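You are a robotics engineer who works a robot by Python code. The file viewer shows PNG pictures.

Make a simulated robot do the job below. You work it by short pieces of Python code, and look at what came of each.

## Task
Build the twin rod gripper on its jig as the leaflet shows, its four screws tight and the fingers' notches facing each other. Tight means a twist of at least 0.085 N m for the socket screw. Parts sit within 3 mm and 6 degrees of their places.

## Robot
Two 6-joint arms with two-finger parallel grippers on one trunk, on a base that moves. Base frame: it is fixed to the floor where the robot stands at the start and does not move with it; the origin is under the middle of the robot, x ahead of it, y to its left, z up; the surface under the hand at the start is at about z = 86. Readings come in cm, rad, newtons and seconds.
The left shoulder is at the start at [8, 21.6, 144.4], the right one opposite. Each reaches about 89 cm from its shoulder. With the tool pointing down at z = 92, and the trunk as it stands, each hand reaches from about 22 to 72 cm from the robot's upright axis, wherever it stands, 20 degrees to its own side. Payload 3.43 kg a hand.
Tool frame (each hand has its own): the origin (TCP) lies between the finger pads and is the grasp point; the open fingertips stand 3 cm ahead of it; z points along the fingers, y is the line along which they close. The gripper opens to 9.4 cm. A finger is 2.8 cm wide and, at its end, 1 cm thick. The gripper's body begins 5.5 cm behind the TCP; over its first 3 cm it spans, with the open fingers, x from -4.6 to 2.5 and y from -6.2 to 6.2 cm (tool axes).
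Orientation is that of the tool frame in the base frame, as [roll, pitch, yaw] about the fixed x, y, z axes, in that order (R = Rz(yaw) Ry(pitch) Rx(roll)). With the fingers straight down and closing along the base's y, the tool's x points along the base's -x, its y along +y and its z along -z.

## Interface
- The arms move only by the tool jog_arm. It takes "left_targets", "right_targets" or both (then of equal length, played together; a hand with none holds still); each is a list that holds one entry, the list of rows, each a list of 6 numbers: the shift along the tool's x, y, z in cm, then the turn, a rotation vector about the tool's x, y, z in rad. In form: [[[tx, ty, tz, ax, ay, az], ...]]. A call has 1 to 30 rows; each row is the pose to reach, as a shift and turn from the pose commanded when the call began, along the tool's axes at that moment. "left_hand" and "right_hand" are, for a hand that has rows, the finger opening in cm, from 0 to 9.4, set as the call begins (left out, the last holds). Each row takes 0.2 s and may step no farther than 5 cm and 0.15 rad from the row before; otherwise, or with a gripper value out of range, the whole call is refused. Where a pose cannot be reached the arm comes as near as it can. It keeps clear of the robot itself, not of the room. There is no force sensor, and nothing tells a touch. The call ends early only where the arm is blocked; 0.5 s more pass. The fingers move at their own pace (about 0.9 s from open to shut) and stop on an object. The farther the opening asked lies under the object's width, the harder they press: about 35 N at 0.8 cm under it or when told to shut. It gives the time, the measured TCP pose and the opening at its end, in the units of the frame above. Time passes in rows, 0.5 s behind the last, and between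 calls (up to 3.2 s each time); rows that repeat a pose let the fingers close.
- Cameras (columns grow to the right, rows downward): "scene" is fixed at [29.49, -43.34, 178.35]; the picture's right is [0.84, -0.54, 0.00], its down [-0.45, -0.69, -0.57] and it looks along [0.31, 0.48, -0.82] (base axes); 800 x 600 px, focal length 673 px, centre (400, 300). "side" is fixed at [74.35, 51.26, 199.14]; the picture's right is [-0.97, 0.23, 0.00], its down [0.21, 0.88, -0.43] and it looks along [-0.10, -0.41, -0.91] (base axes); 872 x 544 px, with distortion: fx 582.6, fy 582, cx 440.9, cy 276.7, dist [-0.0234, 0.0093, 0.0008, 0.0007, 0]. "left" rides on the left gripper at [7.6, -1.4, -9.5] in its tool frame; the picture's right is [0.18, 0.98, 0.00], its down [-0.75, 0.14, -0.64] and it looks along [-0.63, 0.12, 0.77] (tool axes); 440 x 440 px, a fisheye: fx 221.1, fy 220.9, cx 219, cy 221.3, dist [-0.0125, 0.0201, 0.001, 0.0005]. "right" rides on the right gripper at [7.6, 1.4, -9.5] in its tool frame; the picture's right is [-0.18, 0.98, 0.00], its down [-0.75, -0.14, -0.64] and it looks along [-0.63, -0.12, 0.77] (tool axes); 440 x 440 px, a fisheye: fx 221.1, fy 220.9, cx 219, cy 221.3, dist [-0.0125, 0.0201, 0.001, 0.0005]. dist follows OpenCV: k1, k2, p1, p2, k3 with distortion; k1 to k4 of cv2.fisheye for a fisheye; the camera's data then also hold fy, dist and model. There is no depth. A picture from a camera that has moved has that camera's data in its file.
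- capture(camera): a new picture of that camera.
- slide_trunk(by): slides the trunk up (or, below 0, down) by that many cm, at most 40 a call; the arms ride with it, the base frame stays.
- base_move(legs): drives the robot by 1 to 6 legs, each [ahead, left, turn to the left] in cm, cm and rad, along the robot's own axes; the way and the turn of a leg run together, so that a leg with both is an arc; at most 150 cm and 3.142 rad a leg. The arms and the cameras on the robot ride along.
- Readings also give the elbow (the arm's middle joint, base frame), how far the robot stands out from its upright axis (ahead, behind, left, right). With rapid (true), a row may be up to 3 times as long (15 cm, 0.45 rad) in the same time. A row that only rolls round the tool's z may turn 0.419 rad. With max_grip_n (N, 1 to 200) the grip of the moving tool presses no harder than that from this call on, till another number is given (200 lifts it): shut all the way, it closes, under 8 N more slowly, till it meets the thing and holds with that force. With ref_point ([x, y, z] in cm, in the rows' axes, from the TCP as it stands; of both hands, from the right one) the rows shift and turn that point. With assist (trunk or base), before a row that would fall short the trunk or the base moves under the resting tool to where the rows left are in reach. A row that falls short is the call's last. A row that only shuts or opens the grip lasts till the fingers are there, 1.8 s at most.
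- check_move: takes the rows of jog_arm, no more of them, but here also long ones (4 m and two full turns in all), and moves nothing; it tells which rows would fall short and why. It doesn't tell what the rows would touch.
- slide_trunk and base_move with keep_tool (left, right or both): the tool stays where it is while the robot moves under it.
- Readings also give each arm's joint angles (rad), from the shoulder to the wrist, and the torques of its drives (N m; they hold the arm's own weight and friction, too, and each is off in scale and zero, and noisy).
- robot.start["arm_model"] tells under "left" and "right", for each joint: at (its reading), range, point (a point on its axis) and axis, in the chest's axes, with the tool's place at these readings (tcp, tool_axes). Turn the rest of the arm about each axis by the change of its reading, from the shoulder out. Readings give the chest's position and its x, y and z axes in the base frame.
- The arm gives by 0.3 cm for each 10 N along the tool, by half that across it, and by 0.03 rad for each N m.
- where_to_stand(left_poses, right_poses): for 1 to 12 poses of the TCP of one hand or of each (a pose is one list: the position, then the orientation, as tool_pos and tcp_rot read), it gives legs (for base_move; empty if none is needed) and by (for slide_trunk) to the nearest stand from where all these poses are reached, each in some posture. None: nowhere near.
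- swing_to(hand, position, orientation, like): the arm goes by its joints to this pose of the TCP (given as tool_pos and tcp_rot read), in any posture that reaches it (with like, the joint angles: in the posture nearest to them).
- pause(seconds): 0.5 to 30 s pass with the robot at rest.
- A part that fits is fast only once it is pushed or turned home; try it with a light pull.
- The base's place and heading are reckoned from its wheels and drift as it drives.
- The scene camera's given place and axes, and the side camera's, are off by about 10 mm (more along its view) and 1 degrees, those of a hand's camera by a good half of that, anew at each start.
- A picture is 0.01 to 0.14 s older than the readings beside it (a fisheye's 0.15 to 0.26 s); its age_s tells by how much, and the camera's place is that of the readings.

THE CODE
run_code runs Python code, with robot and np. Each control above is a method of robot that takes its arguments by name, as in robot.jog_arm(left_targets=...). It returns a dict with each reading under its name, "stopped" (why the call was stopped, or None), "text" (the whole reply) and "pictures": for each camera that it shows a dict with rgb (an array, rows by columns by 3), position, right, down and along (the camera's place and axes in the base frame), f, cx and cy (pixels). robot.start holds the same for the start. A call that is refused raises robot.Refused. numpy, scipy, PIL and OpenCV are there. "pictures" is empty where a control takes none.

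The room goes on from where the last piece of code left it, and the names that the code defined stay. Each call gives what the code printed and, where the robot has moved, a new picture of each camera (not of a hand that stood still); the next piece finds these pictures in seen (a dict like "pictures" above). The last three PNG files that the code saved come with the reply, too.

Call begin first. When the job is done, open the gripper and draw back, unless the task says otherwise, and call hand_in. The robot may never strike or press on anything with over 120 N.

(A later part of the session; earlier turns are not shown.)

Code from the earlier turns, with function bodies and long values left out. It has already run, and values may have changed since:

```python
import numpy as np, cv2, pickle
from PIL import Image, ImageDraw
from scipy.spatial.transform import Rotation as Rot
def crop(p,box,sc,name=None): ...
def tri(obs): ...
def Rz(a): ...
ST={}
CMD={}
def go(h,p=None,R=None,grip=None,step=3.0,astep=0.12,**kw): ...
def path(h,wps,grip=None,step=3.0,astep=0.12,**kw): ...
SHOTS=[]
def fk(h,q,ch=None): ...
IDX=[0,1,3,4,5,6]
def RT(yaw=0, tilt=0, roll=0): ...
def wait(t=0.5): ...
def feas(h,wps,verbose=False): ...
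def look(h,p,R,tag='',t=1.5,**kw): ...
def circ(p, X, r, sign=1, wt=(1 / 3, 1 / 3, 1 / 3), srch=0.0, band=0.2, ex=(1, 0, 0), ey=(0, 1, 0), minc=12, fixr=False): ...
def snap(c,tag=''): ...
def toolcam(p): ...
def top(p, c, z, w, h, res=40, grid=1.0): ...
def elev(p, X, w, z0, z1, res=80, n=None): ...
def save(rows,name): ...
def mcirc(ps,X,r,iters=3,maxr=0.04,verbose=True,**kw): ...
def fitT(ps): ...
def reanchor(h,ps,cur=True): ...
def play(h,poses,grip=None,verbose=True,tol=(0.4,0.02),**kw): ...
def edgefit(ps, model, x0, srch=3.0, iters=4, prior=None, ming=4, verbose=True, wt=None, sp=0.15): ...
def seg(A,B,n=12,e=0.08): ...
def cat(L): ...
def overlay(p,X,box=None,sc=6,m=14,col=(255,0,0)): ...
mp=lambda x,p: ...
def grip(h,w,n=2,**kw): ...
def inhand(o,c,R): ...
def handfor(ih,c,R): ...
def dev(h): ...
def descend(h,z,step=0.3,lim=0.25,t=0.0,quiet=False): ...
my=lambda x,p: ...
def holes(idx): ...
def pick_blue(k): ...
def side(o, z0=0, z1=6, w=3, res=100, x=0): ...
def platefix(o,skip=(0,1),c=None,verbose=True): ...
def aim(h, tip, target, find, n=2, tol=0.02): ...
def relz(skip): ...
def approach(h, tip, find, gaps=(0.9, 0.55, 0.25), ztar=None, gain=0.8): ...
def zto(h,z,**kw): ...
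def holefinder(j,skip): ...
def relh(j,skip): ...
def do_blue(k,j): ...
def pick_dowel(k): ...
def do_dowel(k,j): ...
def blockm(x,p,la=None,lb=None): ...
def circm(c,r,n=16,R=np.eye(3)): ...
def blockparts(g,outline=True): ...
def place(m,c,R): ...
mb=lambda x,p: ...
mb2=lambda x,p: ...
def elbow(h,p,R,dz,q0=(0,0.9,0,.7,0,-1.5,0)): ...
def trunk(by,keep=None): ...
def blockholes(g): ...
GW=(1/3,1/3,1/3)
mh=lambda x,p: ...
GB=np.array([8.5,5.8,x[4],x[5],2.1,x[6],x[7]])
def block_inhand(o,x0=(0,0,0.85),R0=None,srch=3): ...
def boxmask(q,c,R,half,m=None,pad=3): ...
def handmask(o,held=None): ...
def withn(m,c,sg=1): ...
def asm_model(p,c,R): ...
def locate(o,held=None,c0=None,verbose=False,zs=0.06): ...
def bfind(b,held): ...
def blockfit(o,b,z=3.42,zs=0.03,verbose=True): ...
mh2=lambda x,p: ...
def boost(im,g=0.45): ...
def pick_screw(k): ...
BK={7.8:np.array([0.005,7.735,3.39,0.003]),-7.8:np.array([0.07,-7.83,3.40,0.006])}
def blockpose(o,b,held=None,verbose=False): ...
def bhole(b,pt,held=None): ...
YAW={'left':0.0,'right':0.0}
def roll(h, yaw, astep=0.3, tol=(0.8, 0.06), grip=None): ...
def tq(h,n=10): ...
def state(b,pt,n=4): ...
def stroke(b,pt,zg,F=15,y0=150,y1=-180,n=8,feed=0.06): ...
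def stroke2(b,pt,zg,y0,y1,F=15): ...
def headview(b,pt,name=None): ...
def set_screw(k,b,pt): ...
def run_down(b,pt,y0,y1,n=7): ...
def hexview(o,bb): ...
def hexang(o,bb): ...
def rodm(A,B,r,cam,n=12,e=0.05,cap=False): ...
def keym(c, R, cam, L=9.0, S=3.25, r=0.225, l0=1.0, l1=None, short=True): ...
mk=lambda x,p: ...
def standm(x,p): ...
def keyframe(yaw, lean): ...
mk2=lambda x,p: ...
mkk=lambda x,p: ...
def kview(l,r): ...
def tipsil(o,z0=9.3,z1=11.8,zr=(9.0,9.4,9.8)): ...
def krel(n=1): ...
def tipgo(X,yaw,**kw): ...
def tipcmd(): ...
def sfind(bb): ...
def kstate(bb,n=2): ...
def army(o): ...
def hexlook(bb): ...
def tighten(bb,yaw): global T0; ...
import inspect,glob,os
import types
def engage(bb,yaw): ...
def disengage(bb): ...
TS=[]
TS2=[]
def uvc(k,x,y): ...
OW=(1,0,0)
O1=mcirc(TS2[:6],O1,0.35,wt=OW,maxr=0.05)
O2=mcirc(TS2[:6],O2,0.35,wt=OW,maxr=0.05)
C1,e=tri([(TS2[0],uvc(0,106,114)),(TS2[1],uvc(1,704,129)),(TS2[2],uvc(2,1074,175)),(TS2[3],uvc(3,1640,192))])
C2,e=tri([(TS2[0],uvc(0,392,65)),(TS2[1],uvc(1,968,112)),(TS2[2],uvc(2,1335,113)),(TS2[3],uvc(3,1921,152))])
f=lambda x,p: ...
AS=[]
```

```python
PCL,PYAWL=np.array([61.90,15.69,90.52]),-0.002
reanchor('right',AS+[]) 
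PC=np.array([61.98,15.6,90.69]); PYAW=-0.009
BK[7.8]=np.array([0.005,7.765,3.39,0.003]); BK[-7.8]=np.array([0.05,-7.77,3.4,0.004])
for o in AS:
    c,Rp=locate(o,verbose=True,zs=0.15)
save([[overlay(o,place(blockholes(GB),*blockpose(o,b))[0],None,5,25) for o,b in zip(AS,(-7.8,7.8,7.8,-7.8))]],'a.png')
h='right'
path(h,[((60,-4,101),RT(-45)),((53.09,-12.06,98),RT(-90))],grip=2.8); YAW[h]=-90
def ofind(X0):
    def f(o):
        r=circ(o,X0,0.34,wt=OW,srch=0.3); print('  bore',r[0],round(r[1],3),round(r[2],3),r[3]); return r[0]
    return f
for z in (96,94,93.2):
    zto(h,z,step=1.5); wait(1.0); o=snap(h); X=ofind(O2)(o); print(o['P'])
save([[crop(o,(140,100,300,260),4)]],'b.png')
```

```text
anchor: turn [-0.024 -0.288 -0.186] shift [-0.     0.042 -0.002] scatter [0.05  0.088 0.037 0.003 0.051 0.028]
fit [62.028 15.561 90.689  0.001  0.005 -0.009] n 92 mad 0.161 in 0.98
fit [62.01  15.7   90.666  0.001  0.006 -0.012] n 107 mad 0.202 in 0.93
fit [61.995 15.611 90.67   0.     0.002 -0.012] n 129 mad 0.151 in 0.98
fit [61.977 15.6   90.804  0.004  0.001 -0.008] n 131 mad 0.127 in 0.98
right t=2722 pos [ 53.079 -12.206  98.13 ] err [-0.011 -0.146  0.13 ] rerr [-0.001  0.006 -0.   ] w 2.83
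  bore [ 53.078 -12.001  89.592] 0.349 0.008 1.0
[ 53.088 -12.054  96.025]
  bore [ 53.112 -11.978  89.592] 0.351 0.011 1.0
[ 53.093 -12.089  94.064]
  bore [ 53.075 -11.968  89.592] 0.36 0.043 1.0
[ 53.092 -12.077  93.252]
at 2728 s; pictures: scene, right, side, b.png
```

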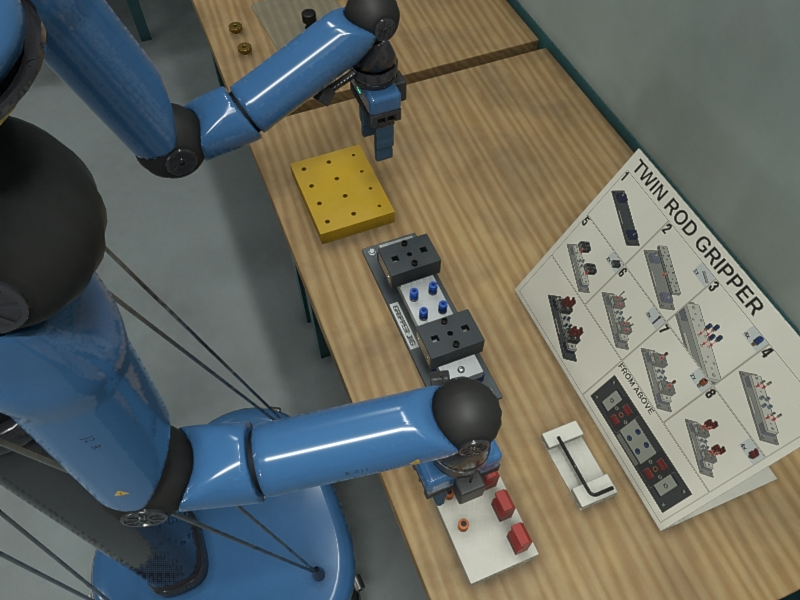

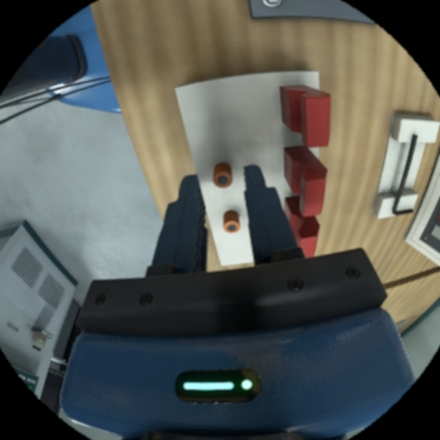

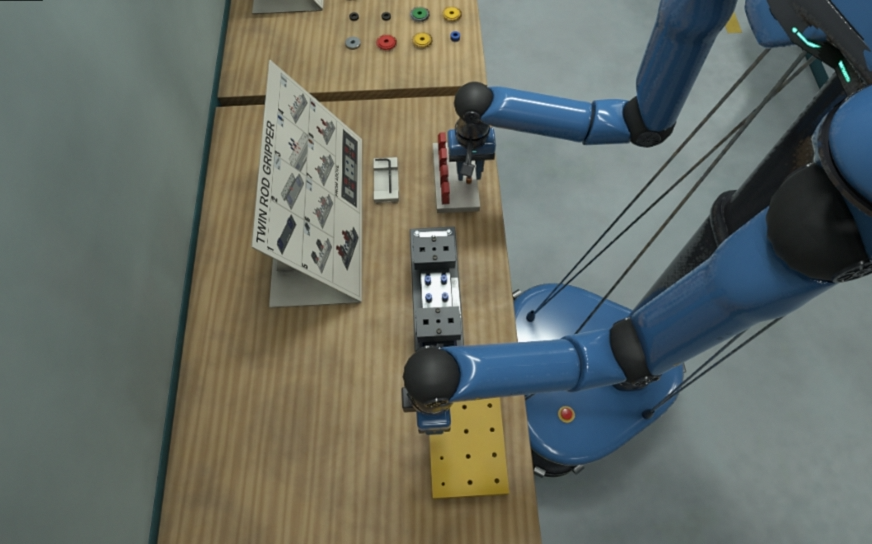

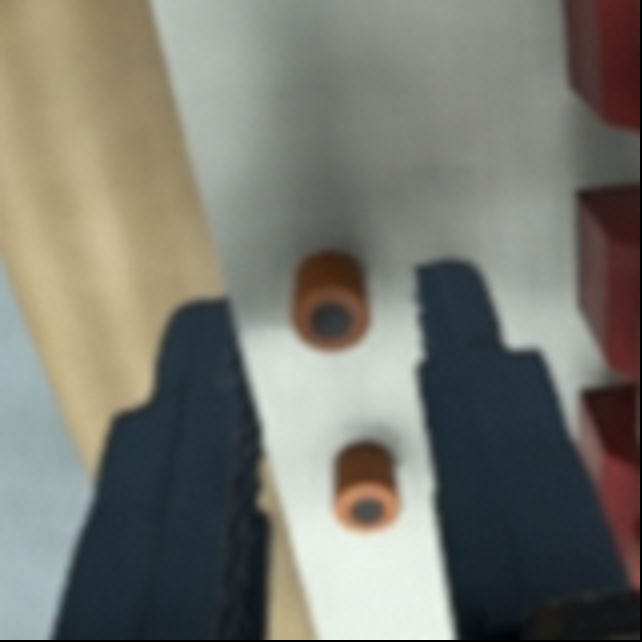

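```python
go(h,(53.09,-12.01,93.2),verbose=False); zto(h,92,step=0.6); descend(h,91.45,step=0.3); wait(0.8); og0=snap(h)
grip(h,1.8); grip(h,0,max_grip_n=35); wait(1.0); og1=snap(h)
q=toolcam(og1); zb=og1['P'][2]-89.59
for o in (og0,og1):
    r=circ(toolcam(o),(0,0,zb),0.34,wt=OW,srch=0.2); print(r)
zto(h,92.0,step=0.15); print(dev(h)); zto(h,94.5,step=0.4); wait(1.0); og2=snap(h); print(og2['w'],circ(toolcam(og2),(0,0,zb),0.34,wt=OW,srch=0.2))
save([[crop(o,(170,130,270,230),5) for o in (og0,og1,og2)]+[side(og2,0.5,6,3,90)]],'b.png')
```

```text
z 91.70 [-0.056 -0.063  0.02 ] [-0.25   0.497  0.316] [ 5.92  6.48 -0.18]
z 91.45 [ 0.011 -0.112  0.038] [-0.277  0.587  0.264] [ 5.76  5.89 -0.12]
right grip 1.8 -> 1.81
right grip 0 -> 1.24
(array([ 0.057, -0.016,  1.873]), np.float64(0.358681209122873), 0.05011809223370441, np.float64(1.0))
(array([-0.127, -0.035,  1.873]), np.float64(0.4249442746478593), 0.08050525764017497, np.float64(1.0))
(array([ 0.121, -0.101,  0.124]), array([-0.002,  0.005,  0.003]))
1.24 (array([ 0.007, -0.026,  1.873]), np.float64(0.34583908148020426), 0.07587087066734163, np.float64(1.0))
at 2738 s; pictures: scene, right, side, b.png
```

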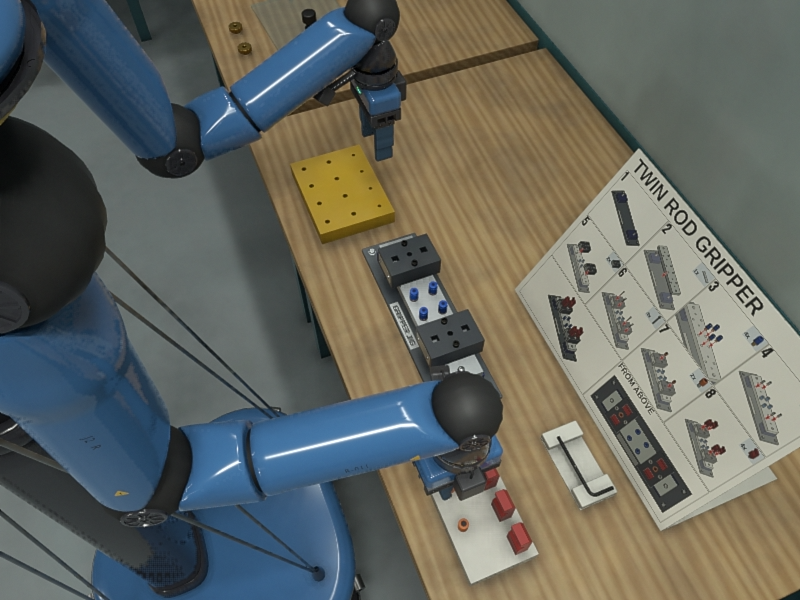

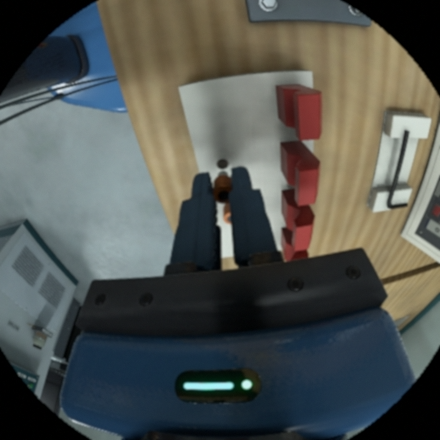

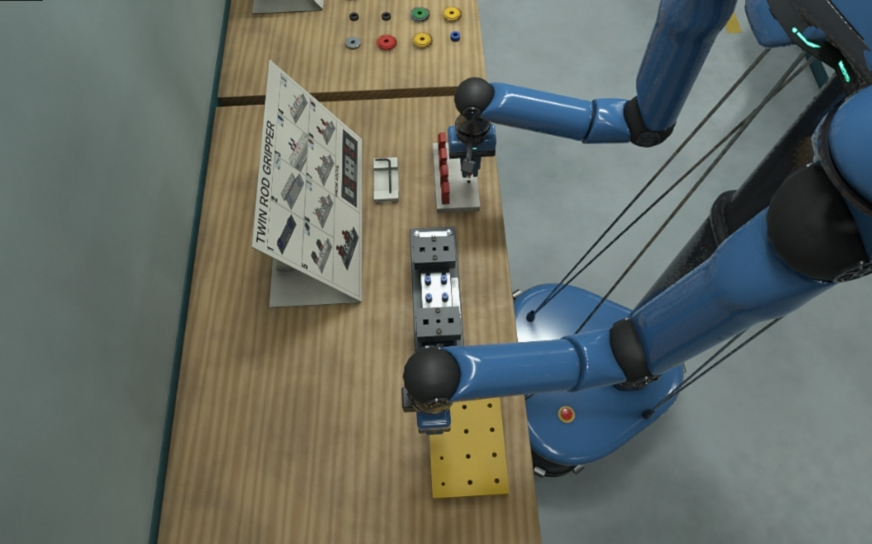

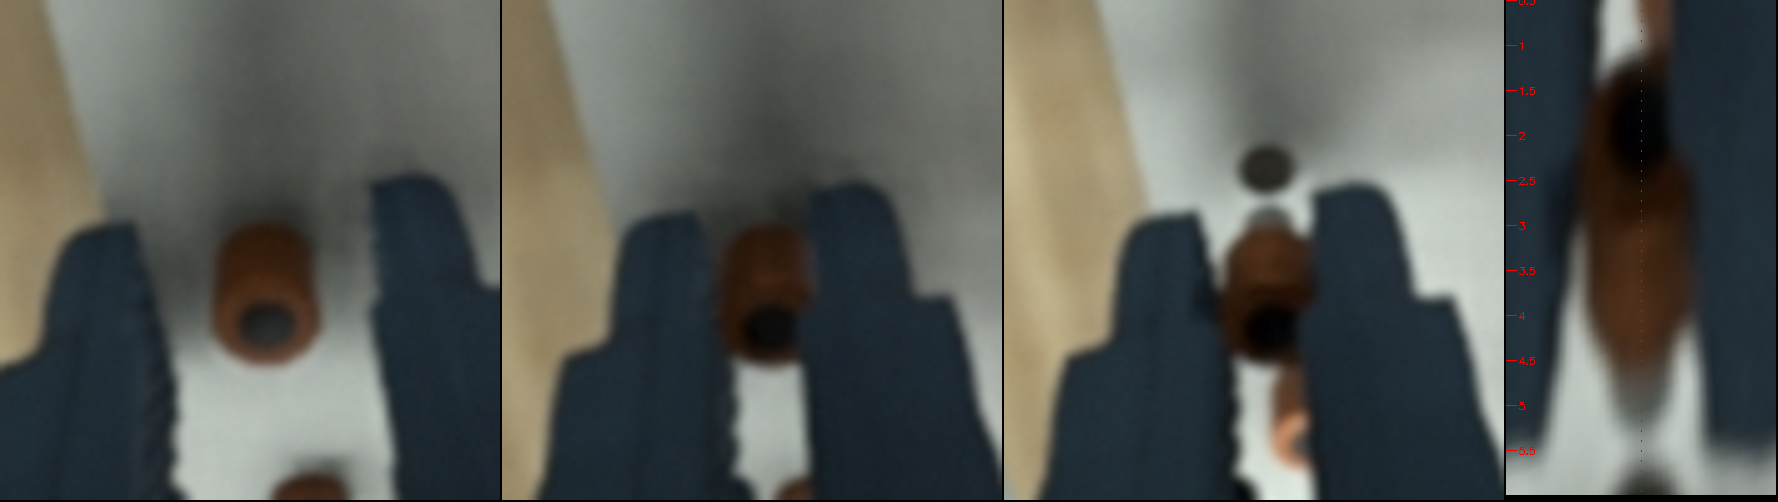

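```python
heldO=(np.array([0,0,3.2]),np.eye(3),np.array([.7,.7,1.4]))
tipO=np.array([0.03,-0.02,4.57])
def holepos(b,pt=(0,0)): return PC+Rz(PYAW)@(BK[b][:3]+[pt[0],pt[1],0])
def vfind(b,pt,held):
    def f(o):
        c,R=blockpose(o,b,held,verbose=False); ST['bp']=(c,R); print('  body',c,'n',ST['eres'].size,'mad %.2f'%np.median(np.abs(ST['eres']))); return c+R@np.array([pt[0],pt[1],0])
    return f
b=7.8; H=holepos(b); R=RT(-90)
zto(h,101,step=2)
W=[((*(H-R@tipO)[:2],101),R)]; assert feas(h,W); path(h,W)
o,e=approach(h,tipO,vfind(b,(0,0),heldO),gaps=(1.6,0.9,0.55,0.3),ztar=H[2])
save([[boost(overlay(o,place(blockholes(GB),*ST['bp'])[0],(150,110,300,240),6),0.6)]],'b.png')
```

```text
right t=2743 pos [ 62.14   23.412 101.08 ] err [0.065 0.078 0.08 ] rerr [-0.001  0.004  0.004] w 1.24
  body [62.08  23.419 94.077] n 30 mad 0.10
 aim [ 0.04   0.1   -1.608]
  body [62.041 23.43  94.076] n 20 mad 0.17
 aim [-0.052 -0.004 -0.94 ]
  body [62.045 23.425 94.077] n 19 mad 0.13
 aim [ 0.012 -0.01  -0.567]
  body [62.029 23.401 94.075] n 18 mad 0.16
 aim [-0.01  -0.002 -0.297]
at 2749 s; pictures: scene, right, side, b.png
```

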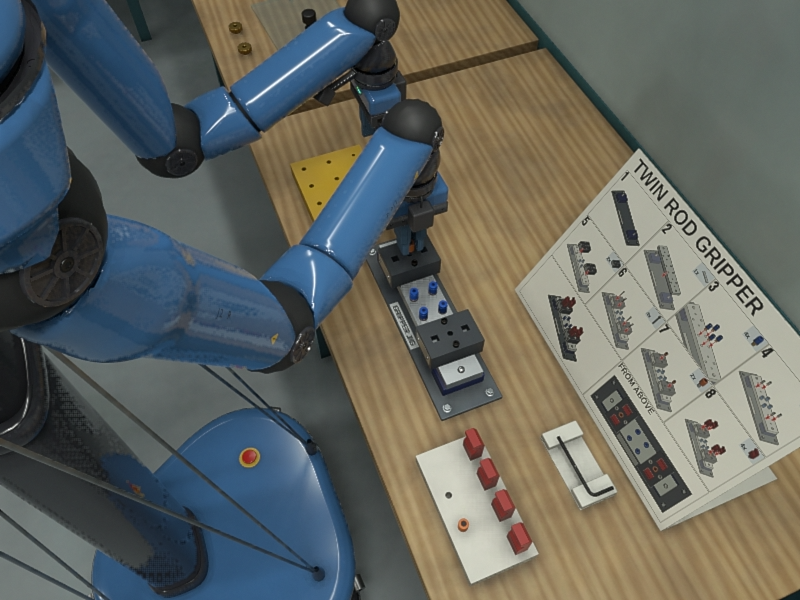

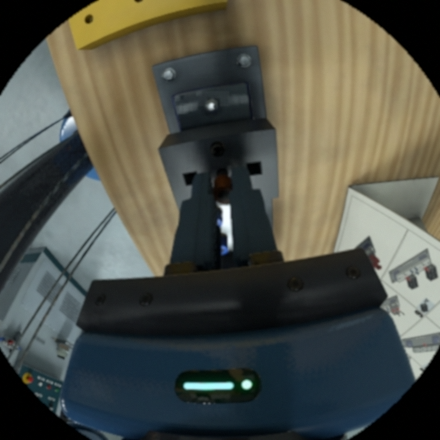

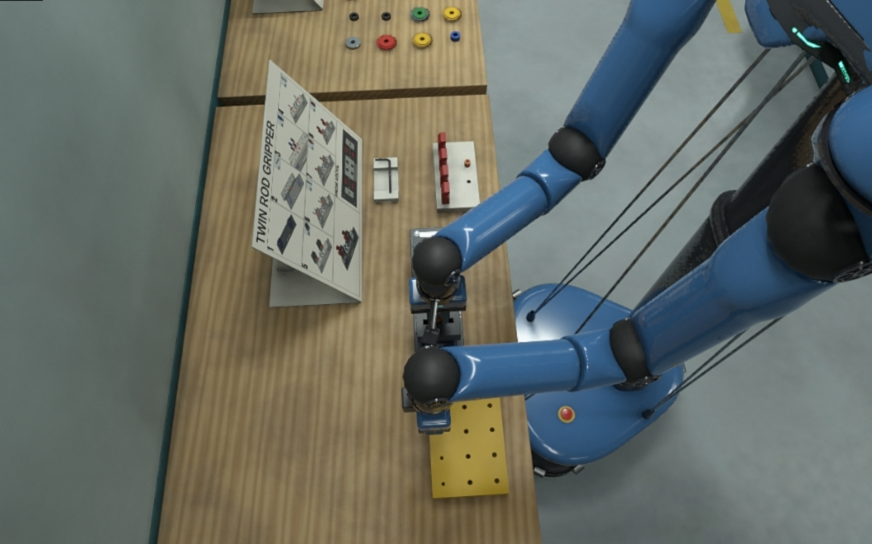

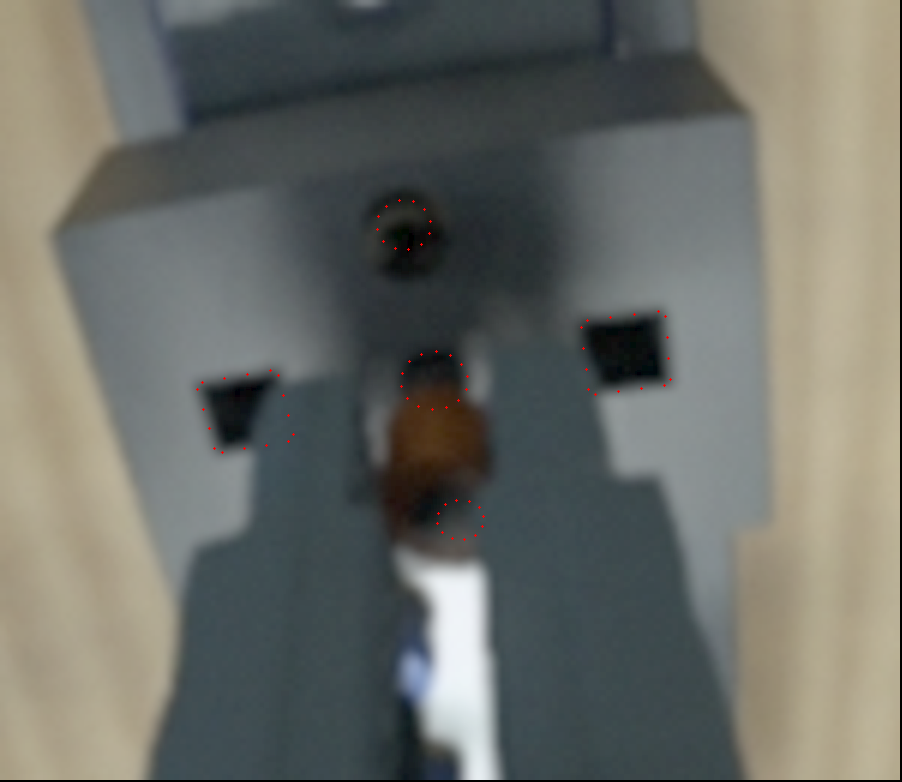

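```python
zs=H[2]+3.35
ok=descend(h,zs,step=0.2,lim=0.2,t=0.5); wait(0.6); o=snap(h)
save([[boost(crop(o,(150,110,300,240),6),0.6)]],'b.png')
```

```text
z 98.75 [-0.088 -0.052  0.016] [-0.109  0.27   0.235] [14.16  6.76 -0.07]
z 98.55 [ 0.015 -0.032  0.041] [-0.035  0.249  0.188] [14.74  7.36  0.02]
z 98.35 [ 0.043 -0.137  0.016] [-0.095  0.314  0.147] [14.58  6.3  -0.06]
z 98.15 [ 0.073 -0.068  0.008] [-0.107  0.356  0.216] [14.72  6.34 -0.02]
z 97.95 [ 0.018 -0.101  0.104] [-0.086  0.248  0.147] [14.98  6.68 -0.08]
z 97.75 [ 0.026 -0.029 -0.024] [-0.026  0.316  0.23 ] [14.62  6.65 -0.04]
z 97.55 [ 0.023 -0.1    0.052] [-0.113  0.271  0.26 ] [15.18  6.59 -0.12]
z 97.43 [-0.022 -0.064  0.159] [-0.184  0.242  0.229] [13.37  6.06  0.18]
at 2759 s; pictures: scene, right, side, b.png
```

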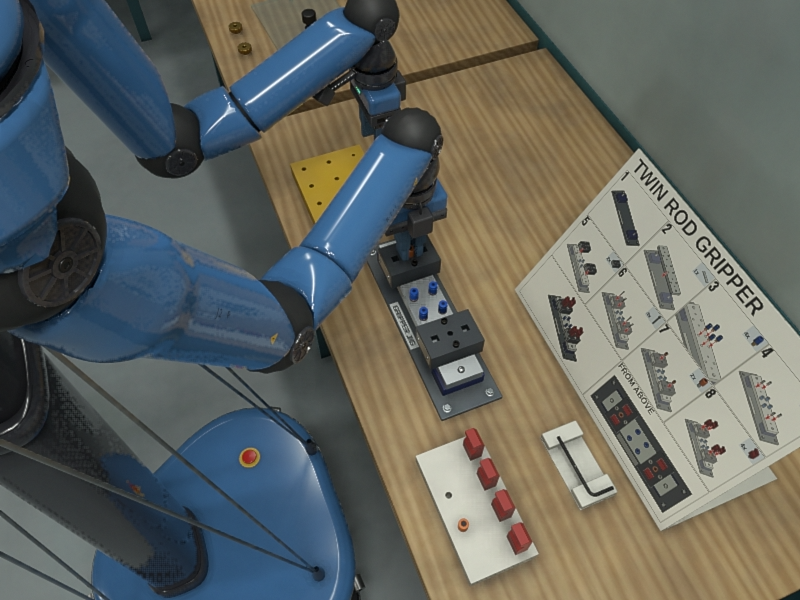

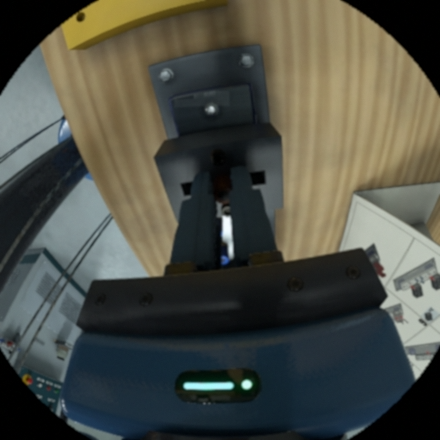

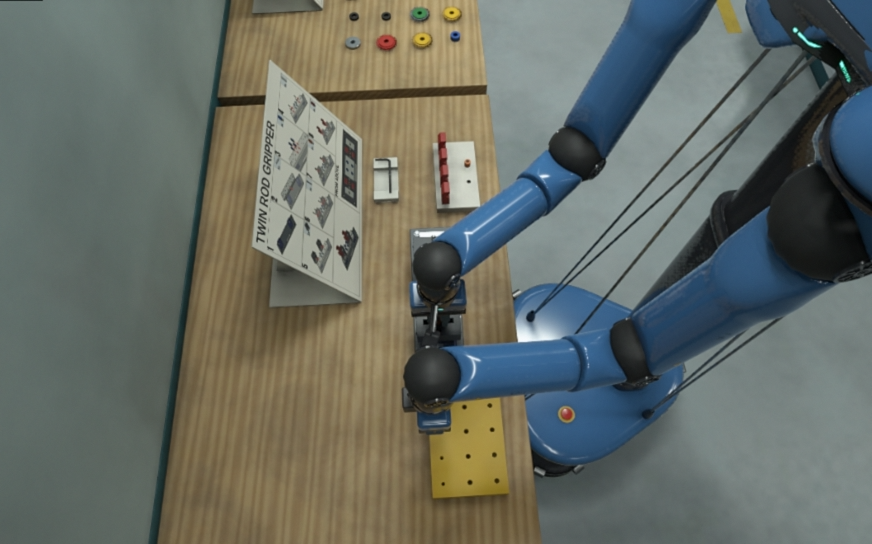

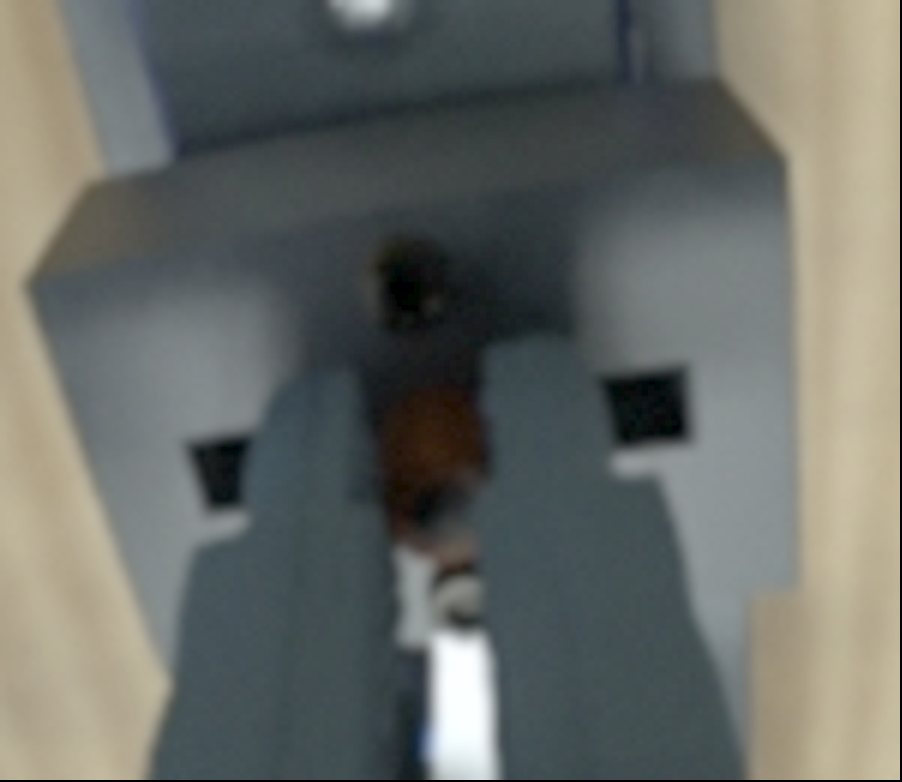

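```python
def st(h,tag='',n=3):
    wait(0.6); T=tq(h,n); d=np.mean([dev(h)[0] for i in range(3)],0); print(tag,'z %.2f'%CMD[h][0][2],'dev',d,'tq',T[[1,3,5]],'w',ST['r'][h+'_grip_width']); return d,T
for z in (97.25,97.1,96.95):
    zto(h,z,step=0.1); st(h,'push')
for z in (97.3,97.5,97.65,97.8):
    zto(h,z,step=0.1); st(h,'pull')
```

```text
push z 97.25 dev [-0.027 -0.064  0.336] tq [13.38   5.423  0.21 ] w 1.24
push z 97.10 dev [-0.024 -0.062  0.485] tq [11.457  4.357  0.43 ] w 1.24
push z 96.95 dev [-0.049 -0.059  0.623] tq [10.163  3.58   0.593] w 1.24
pull z 97.30 dev [-0.046 -0.057  0.274] tq [13.383  5.293  0.187] w 1.24
pull z 97.50 dev [-0.047 -0.06   0.072] tq [13.31  5.92 -0.54] w 1.24
pull z 97.65 dev [ 0.033 -0.031 -0.009] tq [15.953  7.46   0.06 ] w 1.24
pull z 97.80 dev [-0.019  0.007  0.083] tq [14.55   6.453 -0.207] w 1.24
at 2779 s; pictures: scene, side
```

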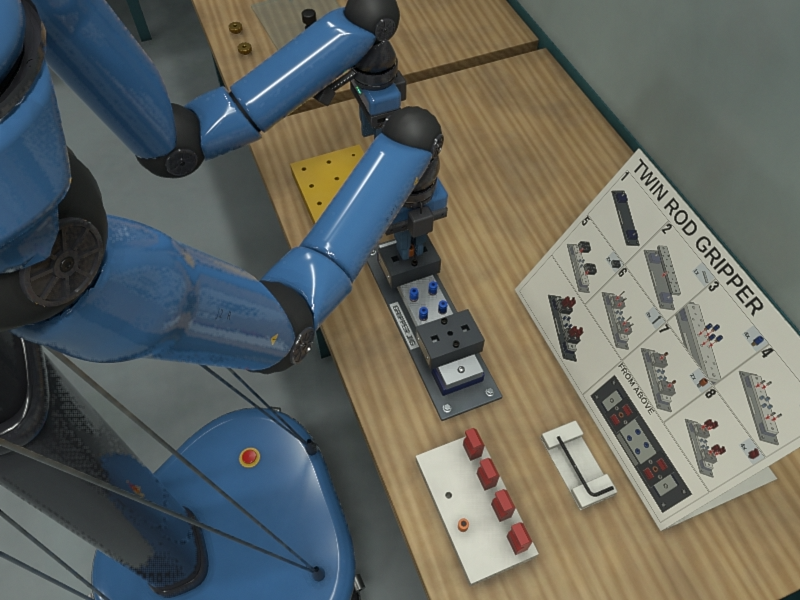

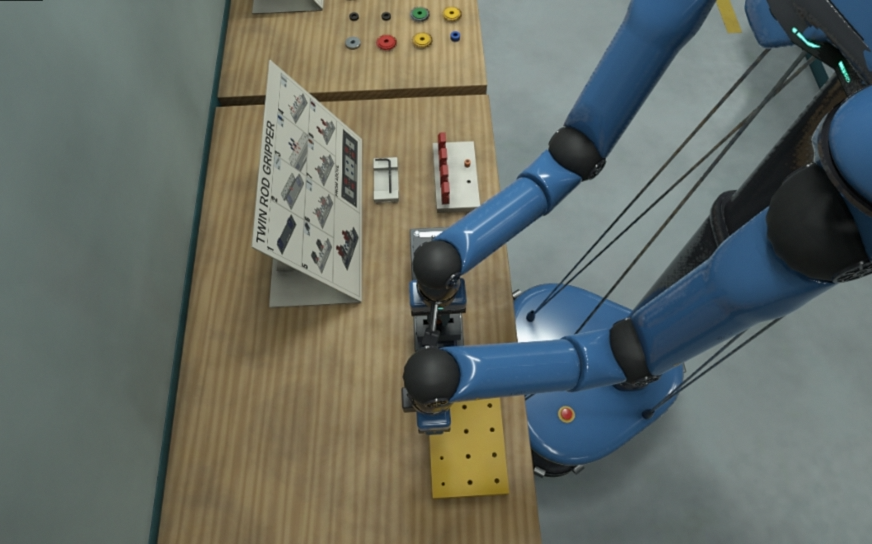

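```python
for z in (97.5,97.2,96.9,96.7,96.5,96.3):
    zto(h,z,step=0.1) if z>96.8 else play(h,[(np.r_[CMD[h][0][:2],z+.1],CMD[h][1]),(np.r_[CMD[h][0][:2],z],CMD[h][1])],verbose=False,tol=(2,0.08))
    d,T=st(h,'push'); print('     at %.3f'%(z+d[2]))
for z in (97.0,97.4,97.55,97.65,97.75,97.85):
    zto(h,z,step=0.1); d,T=st(h,'pull',6); print('     at %.3f'%(z+d[2]))
```

```text
push z 97.50 dev [0.006 0.036 0.028] tq [13.847  5.897 -0.017] w 1.24
     at 97.528
push z 97.20 dev [ 0.015 -0.066  0.314] tq [11.347  4.453 -0.03 ] w 1.24
     at 97.514
push z 96.90 dev [ 0.014 -0.066  0.618] tq [8.99  2.913 0.193] w 1.24
     at 97.518
push z 96.70 dev [ 0.013 -0.065  0.816] tq [7.477 1.67  0.46 ] w 1.24
     at 97.516
push z 96.50 dev [ 0.015 -0.057  1.013] tq [6.62  0.903 0.957] w 1.24
     at 97.513
push z 96.30 dev [-0.074 -0.06   1.181] tq [ 4.573 -0.237  0.773] w 1.24
     at 97.481
pull z 97.00 dev [ 0.03  -0.     0.505] tq [10.088  3.482  0.083] w 1.24
     at 97.505
pull z 97.40 dev [ 0.039 -0.002  0.105] tq [12.643  5.33  -0.42 ] w 1.24
     at 97.505
pull z 97.55 dev [ 0.022  0.072 -0.064] tq [13.012  5.915 -0.567] w 1.24
     at 97.486
pull z 97.65 dev [ 0.019  0.071 -0.158] tq [13.762  6.147 -0.677] w 1.24
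     at 97.492
pull z 97.75 dev [ 0.022  0.072 -0.258] tq [14.607  6.833 -0.743] w 1.24
     at 97.492
pull z 97.85 dev [-0.007  0.032  0.006] tq [14.695  6.482 -0.185] w 1.24
     at 97.856
at 2821 s; pictures: scene, side
```

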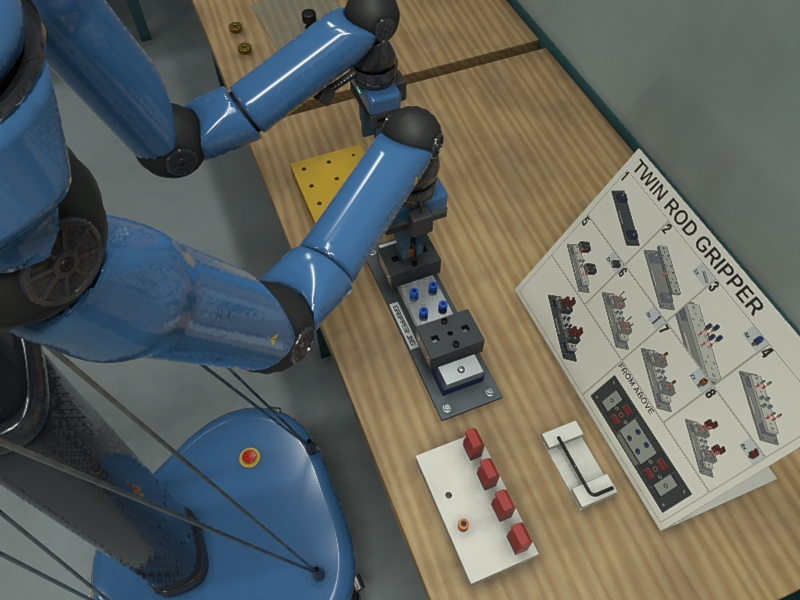

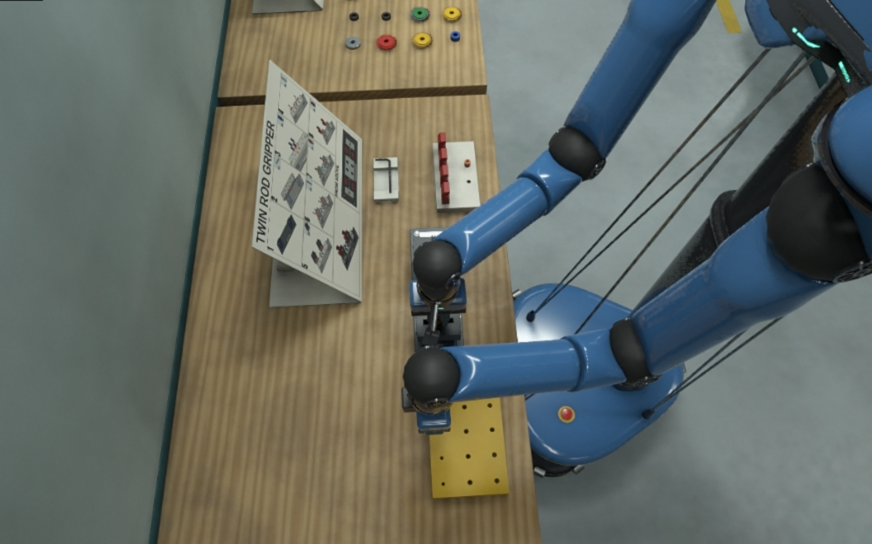

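```python
def jac(h,q=None,off=(0,0,0)):
    q=np.array(ST['r'][h+'_joint angles'] if q is None else q,float); p0,R0=fk(h,q); p0=p0+R0@off; J=[]
    for i in IDX:
        d=q.copy(); d[i]+=1e-5; p,R=fk(h,d); J.append(np.r_[(p+R@off-p0)/100,Rot.from_matrix(R@R0.T).as_rotvec()]/1e-5)
    return np.array(J).T
J=jac(h,off=(0,0,4)); q=ST['r'][h+'_joint angles']; print(q)
rad=np.array([J[1,0],-J[0,0],0]); rad/=np.linalg.norm(rad); print(rad)
A=np.array([[J[:3,i]@rad,J[2,i]] for i in (1,2,4)]); print(A)
free=np.array([14.68,6.55,-0.1])
for tag,T in [('push .3',[11.347,4.453,-.03]),('push .6',[8.99,2.913,.193]),('push 1.0',[6.62,.903,.957]),('push 1.2',[4.573,-.237,.773]),('back .5',[10.088,3.482,.083]),('back .1',[12.643,5.33,-.42]),('-.06',[13.012,5.915,-.567]),('-.16',[13.762,6.147,-.677]),('-.26',[14.607,6.833,-.743]),('1st .62',[10.163,3.58,.593]),('1st -.01',[15.953,7.46,.06])]:
    F,res,_,_=np.linalg.lstsq(-A,np.array(T)-free,rcond=None); print(tag,'F radial,z on hand',F,res)
```

```text
[-0.672, 0.344, 0.0, 1.365, 0.002, -1.709, 2.244]
[-0.78  -0.626  0.   ]
[[-0.567  0.477]
 [-0.238  0.32 ]
 [-0.245 -0.   ]]
push .3 F radial,z on hand [0.048 6.91 ] [0.018]
push .6 F radial,z on hand [ 0.733 12.536] [0.067]
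push 1.0 F radial,z on hand [ 3.821 21.162] [0.076]
push 1.2 F radial,z on hand [ 2.902 24.266] [0.137]
back .5 F radial,z on hand [ 0.59  10.244] [0.008]
back .1 F radial,z on hand [-1.254  2.814] [0.001]
-.06 F radial,z on hand [-2.188  0.731] [0.025]
-.16 F radial,z on hand [-2.193 -0.586] [0.008]
-.26 F radial,z on hand [-2.57 -2.87] [0.001]
1st .62 F radial,z on hand [ 2.217 11.75 ] [0.118]
1st -.01 F radial,z on hand [ 0.456 -2.246] [0.012]
at 2821 s; pictures: none, as the robot has not moved
```

```python
for f in sorted(glob.glob('*.png'),key=os.path.getmtime): print(f,Image.open(f).size)
from collections import Counter
print(Counter((s['cam'],s['tag']) for s in SHOTS))
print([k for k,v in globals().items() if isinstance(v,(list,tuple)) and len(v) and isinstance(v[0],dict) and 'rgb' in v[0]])
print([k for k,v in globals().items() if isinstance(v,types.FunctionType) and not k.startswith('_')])
```

```text
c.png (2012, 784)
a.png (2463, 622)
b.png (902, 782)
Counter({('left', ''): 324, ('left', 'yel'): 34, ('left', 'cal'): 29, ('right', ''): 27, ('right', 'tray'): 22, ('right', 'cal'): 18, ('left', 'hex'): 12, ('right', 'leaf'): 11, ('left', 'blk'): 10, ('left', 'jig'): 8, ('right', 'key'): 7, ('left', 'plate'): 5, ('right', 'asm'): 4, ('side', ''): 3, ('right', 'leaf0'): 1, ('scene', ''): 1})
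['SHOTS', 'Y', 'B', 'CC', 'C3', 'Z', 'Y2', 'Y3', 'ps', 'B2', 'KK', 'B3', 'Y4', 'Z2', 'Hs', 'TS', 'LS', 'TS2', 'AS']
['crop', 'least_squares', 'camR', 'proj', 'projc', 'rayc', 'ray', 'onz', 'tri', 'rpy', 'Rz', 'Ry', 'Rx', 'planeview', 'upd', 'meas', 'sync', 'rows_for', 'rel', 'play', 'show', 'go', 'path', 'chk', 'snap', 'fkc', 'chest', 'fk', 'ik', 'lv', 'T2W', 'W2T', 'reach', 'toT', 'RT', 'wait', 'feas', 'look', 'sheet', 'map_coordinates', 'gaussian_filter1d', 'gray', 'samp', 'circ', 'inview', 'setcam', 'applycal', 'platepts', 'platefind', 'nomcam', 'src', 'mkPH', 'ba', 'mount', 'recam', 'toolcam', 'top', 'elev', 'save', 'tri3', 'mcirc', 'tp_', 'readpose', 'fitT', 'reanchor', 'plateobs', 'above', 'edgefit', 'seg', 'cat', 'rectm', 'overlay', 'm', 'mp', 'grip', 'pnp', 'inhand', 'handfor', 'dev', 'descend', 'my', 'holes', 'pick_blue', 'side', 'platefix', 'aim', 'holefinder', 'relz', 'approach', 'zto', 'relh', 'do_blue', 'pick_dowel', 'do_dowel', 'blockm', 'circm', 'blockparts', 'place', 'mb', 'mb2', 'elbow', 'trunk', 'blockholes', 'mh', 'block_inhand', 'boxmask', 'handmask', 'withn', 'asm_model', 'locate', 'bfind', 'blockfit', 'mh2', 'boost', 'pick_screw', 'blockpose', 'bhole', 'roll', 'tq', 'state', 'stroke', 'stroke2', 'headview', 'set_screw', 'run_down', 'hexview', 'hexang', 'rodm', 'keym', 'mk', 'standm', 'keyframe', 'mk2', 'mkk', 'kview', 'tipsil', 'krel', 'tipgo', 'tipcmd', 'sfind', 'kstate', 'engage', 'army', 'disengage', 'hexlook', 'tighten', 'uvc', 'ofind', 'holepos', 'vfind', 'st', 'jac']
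at 2821 s; pictures: none, as the robot has not moved
```

```python
LF=[s for s in SHOTS if s['tag']=='leaf']
save([[crop(s,(0,0,440,330),1.1) for s in LF[i:i+4]] for i in range(0,len(LF),4)],'a.png')
```

```text
at 2821 s; pictures: a.png
```

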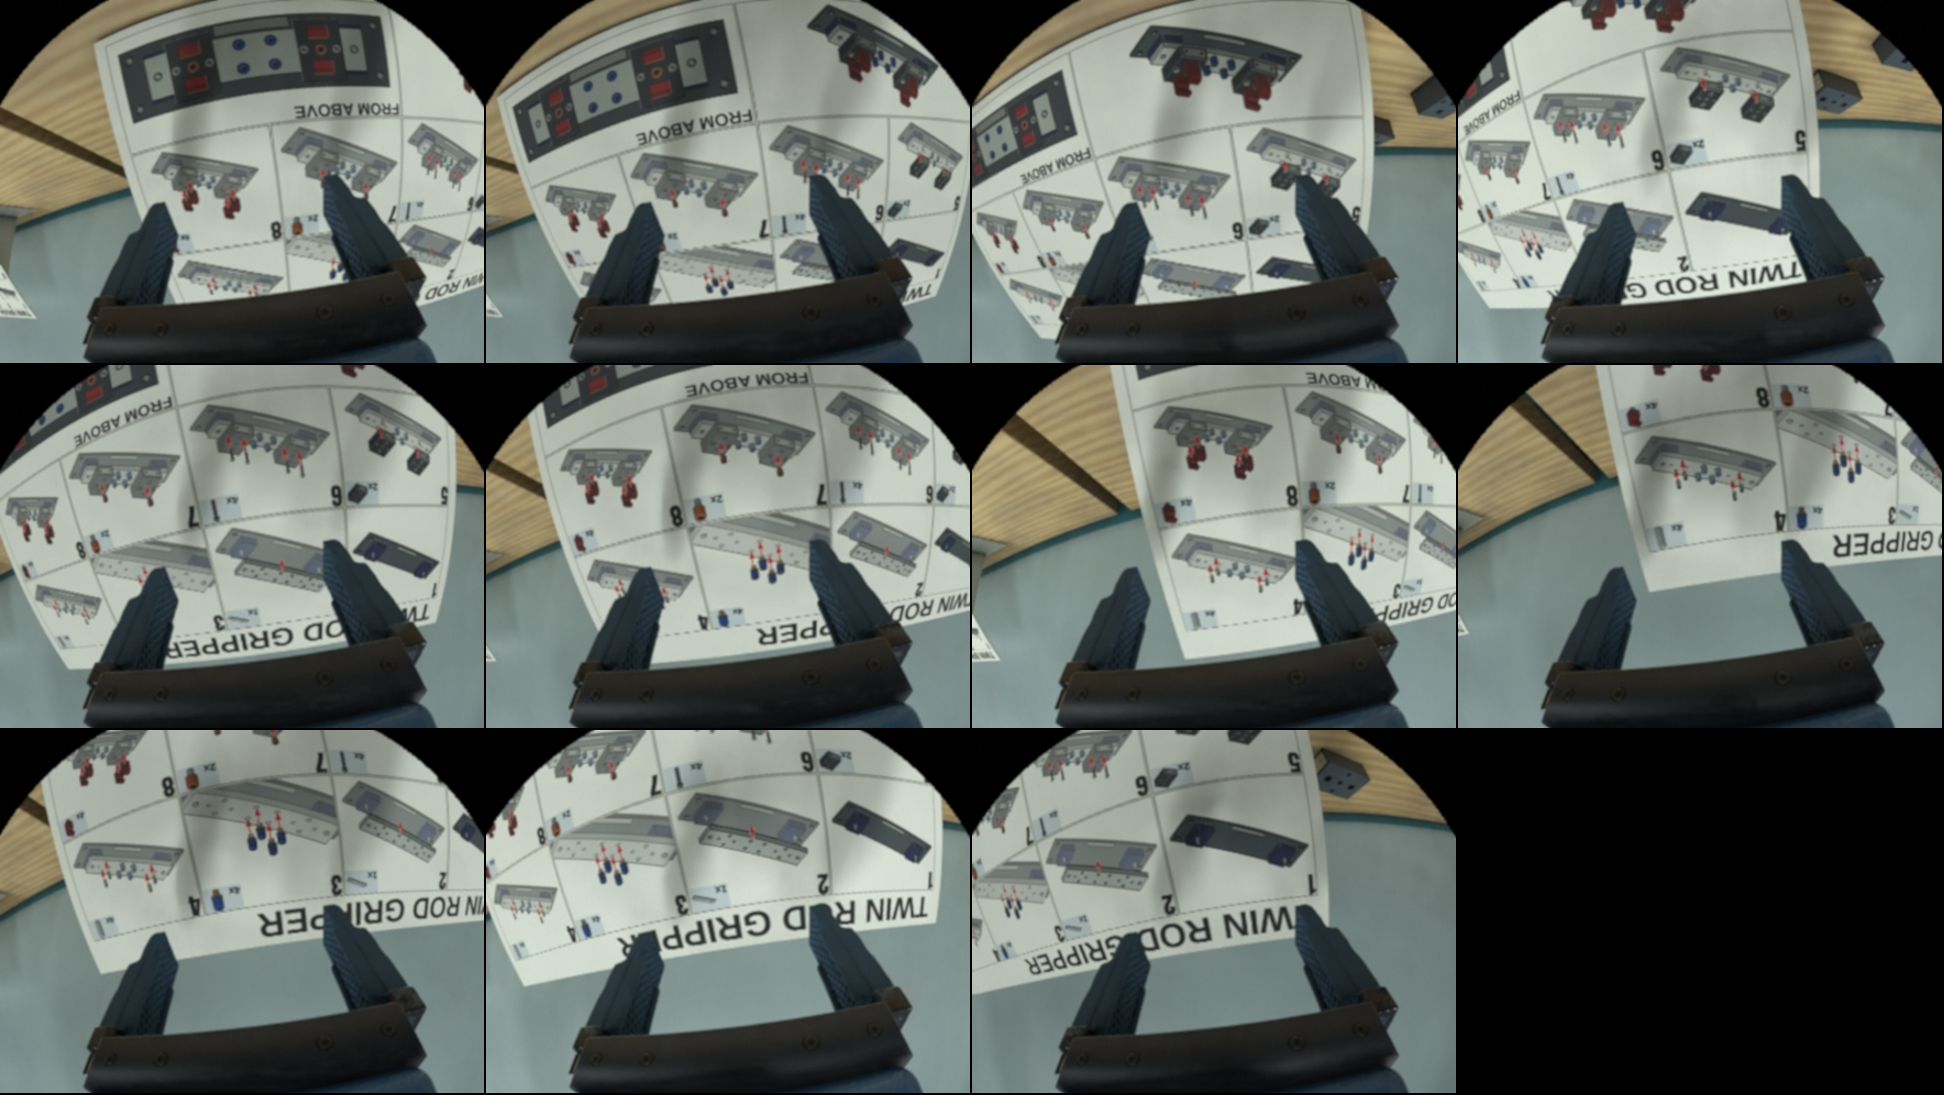

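```python
def push(h,z,step=0.15):
    z0=CMD[h][0][2]; n=max(1,int(np.ceil(abs(z-z0)/step)))
    play(h,[(np.r_[CMD[h][0][:2],z0+(z-z0)*i/n],CMD[h][1]) for i in range(1,n+1)],verbose=False,tol=(2,0.08))
    if ST['stop']: raise RuntimeError('stopped')
push(h,96.6); st(h,'push'); push(h,97.4); wait(0.5)
grip(h,2.0); zto(h,101,step=1.0); wait(1.0)
ST['filled'][7.8].append((np.array([0.,0.]),0.6))
V=[snap(h)]
for p,R in [((62,18,102),RT(-90)),((68,23.4,102),RT(0)),((60,23.4,101),RT(0,10)),((57,23.4,99.5),RT(0,25))]:
    o=look(h,p,R,'or',**({'grip':5} if len(V)==1 else {}))
    if o: V.append(o)
Xo=mcirc(V,H+[0,0,1.55],0.34,wt=OW,maxr=0.06)
print([np.round(blockpose(o,7.8)[0],2) for o in V])
save([[boost(elev(o,Xo,4,92.8,96.6,120),0.6) for o in V[-2:]]+[boost(crop(V[-1],(170,90,270,190),5),0.6)]],'b.png')
```

```text
push z 96.60 dev [-0.108  0.015  0.824] tq [7.45  1.49  0.573] w 1.24
right grip 2.0 -> 2.04
[62.055 23.405 95.538] r 0.344 px [0.67, 0.36, 0.29, 0.44, 0.29]
[array([62.04, 23.41, 94.12]), array([62.08, 23.4 , 94.05]), array([62.05, 23.37, 94.06]), array([62.  , 23.42, 93.96]), array([62.05, 23.43, 93.99])]
at 2843 s; pictures: scene, right, side, b.png
```

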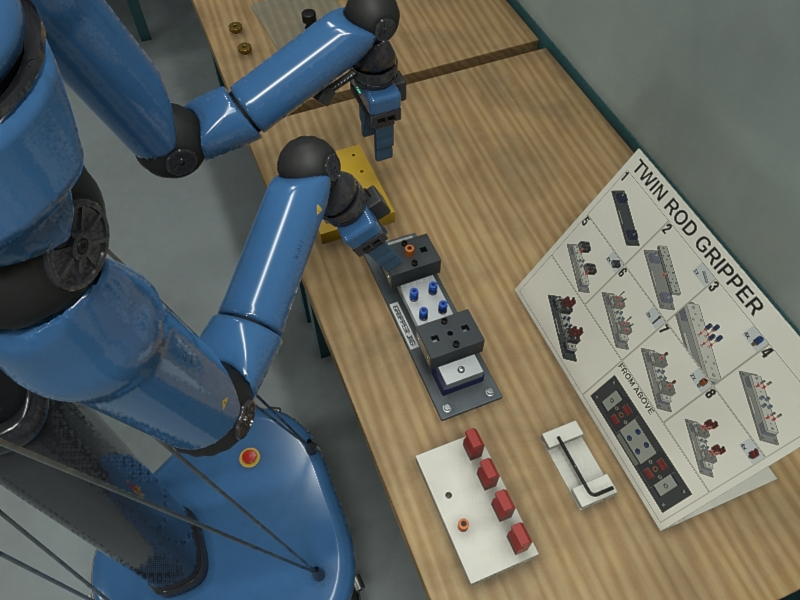

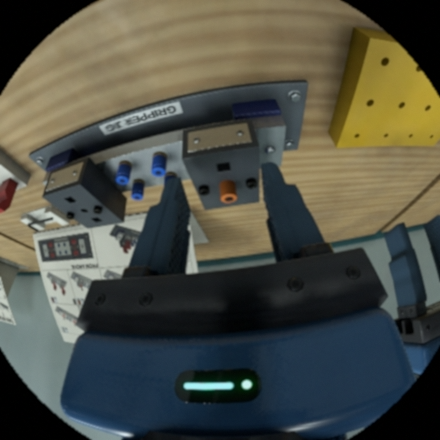

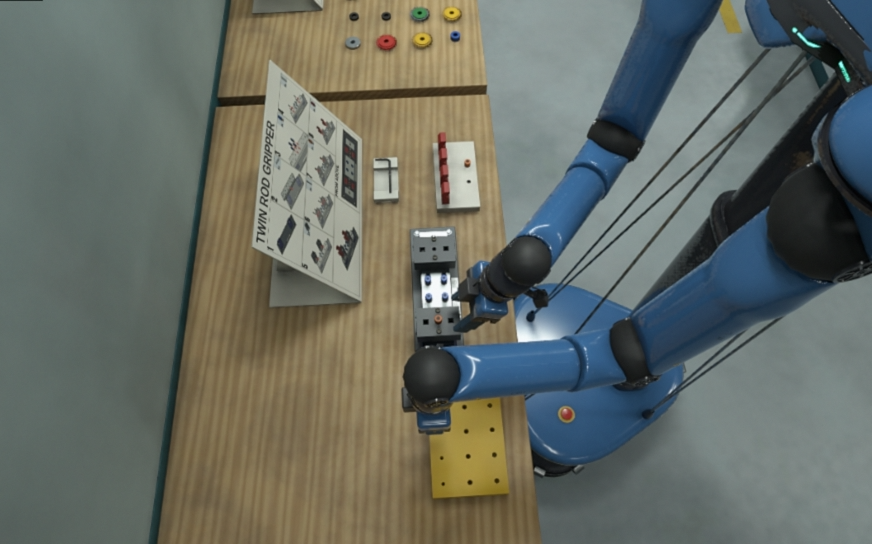

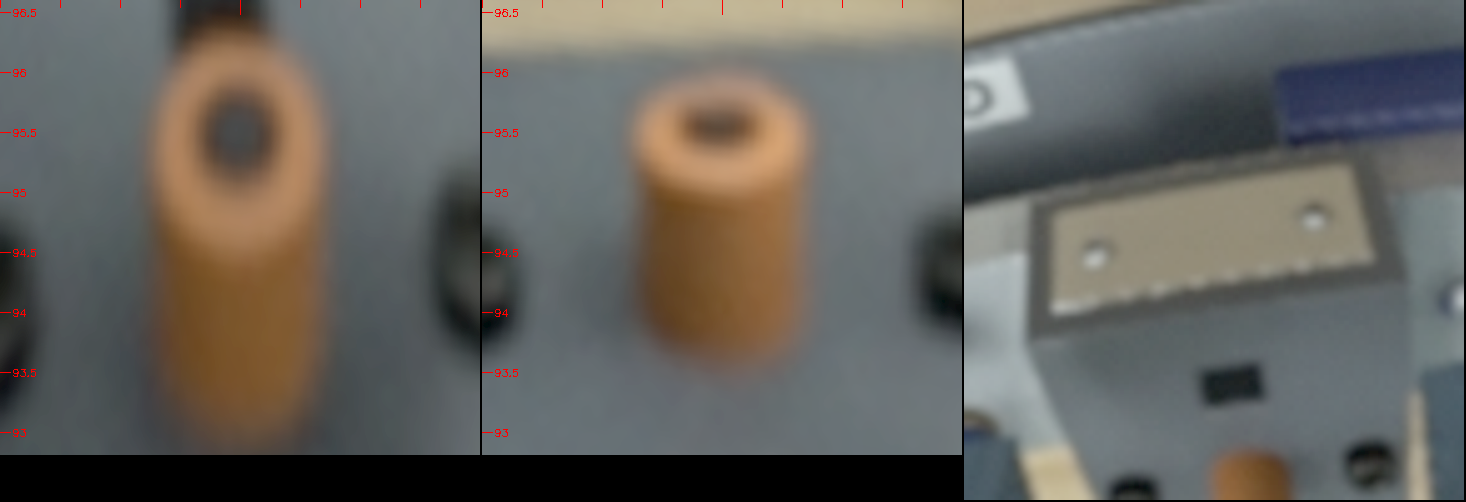

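```python
W=[((57,20,103),RT(0,10)),((56,-4,101.5),RT(-45)),((53.08,-16.5,98),RT(-90))]; assert feas(h,W)
path(h,W,grip=2.8); Xs=[]
for z in (96,94.5,93.5):
    zto(h,z,step=1.5); wait(1.0); o=snap(h); Xs.append(ofind(O1)(o))
X=np.mean(Xs,0); print(X)
go(h,(X[0],X[1]-0.02,93.2),verbose=False); zto(h,92,step=0.6); descend(h,91.45,step=0.3); wait(0.8); og0=snap(h)
grip(h,1.8); grip(h,0,max_grip_n=35); wait(1.0); og1=snap(h)
zb=og1['P'][2]-89.59; print(circ(toolcam(og0),(0,0,zb),0.34,wt=OW,srch=0.2))
zto(h,92.0,step=0.15); zto(h,94.5,step=0.4); wait(1.0); og3=snap(h); print(og3['w'],circ(toolcam(og3),(0,0,zb),0.34,wt=OW,srch=0.2))
save([[crop(o,(170,130,270,230),5) for o in (og0,og3)]+[side(og2,0.5,6,3,90),side(og3,0.5,6,3,90)]],'b.png')
```

```text
right t=2848 pos [ 53.043 -16.597  97.98 ] err [-0.037 -0.097 -0.02 ] rerr [-0.002  0.002  0.002] w 2.85
  bore [ 53.146 -16.56   89.594] 0.35 0.009 1.0
  bore [ 53.076 -16.483  89.594] 0.357 0.011 1.0
  bore [ 53.114 -16.546  89.594] 0.358 0.032 1.0
[ 53.112 -16.53   89.594]
z 91.70 [-0.016 -0.072  0.091] [-0.073  0.138  0.021] [ 5.61  6.63 -0.04]
z 91.45 [-0.029 -0.023  0.058] [-0.044  0.115 -0.077] [ 5.67  7.06 -0.09]
right grip 1.8 -> 1.84
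right grip 0 -> 1.23
(array([ 0.043, -0.033,  1.866]), np.float64(0.368842303455365), 0.058780817105036486, np.float64(1.0))
1.23 (array([-0.14 , -0.04 ,  1.866]), np.float64(0.4257634561669463), 0.08389612679303941, np.float64(1.0))
at 2863 s; pictures: scene, right, side, b.png
```

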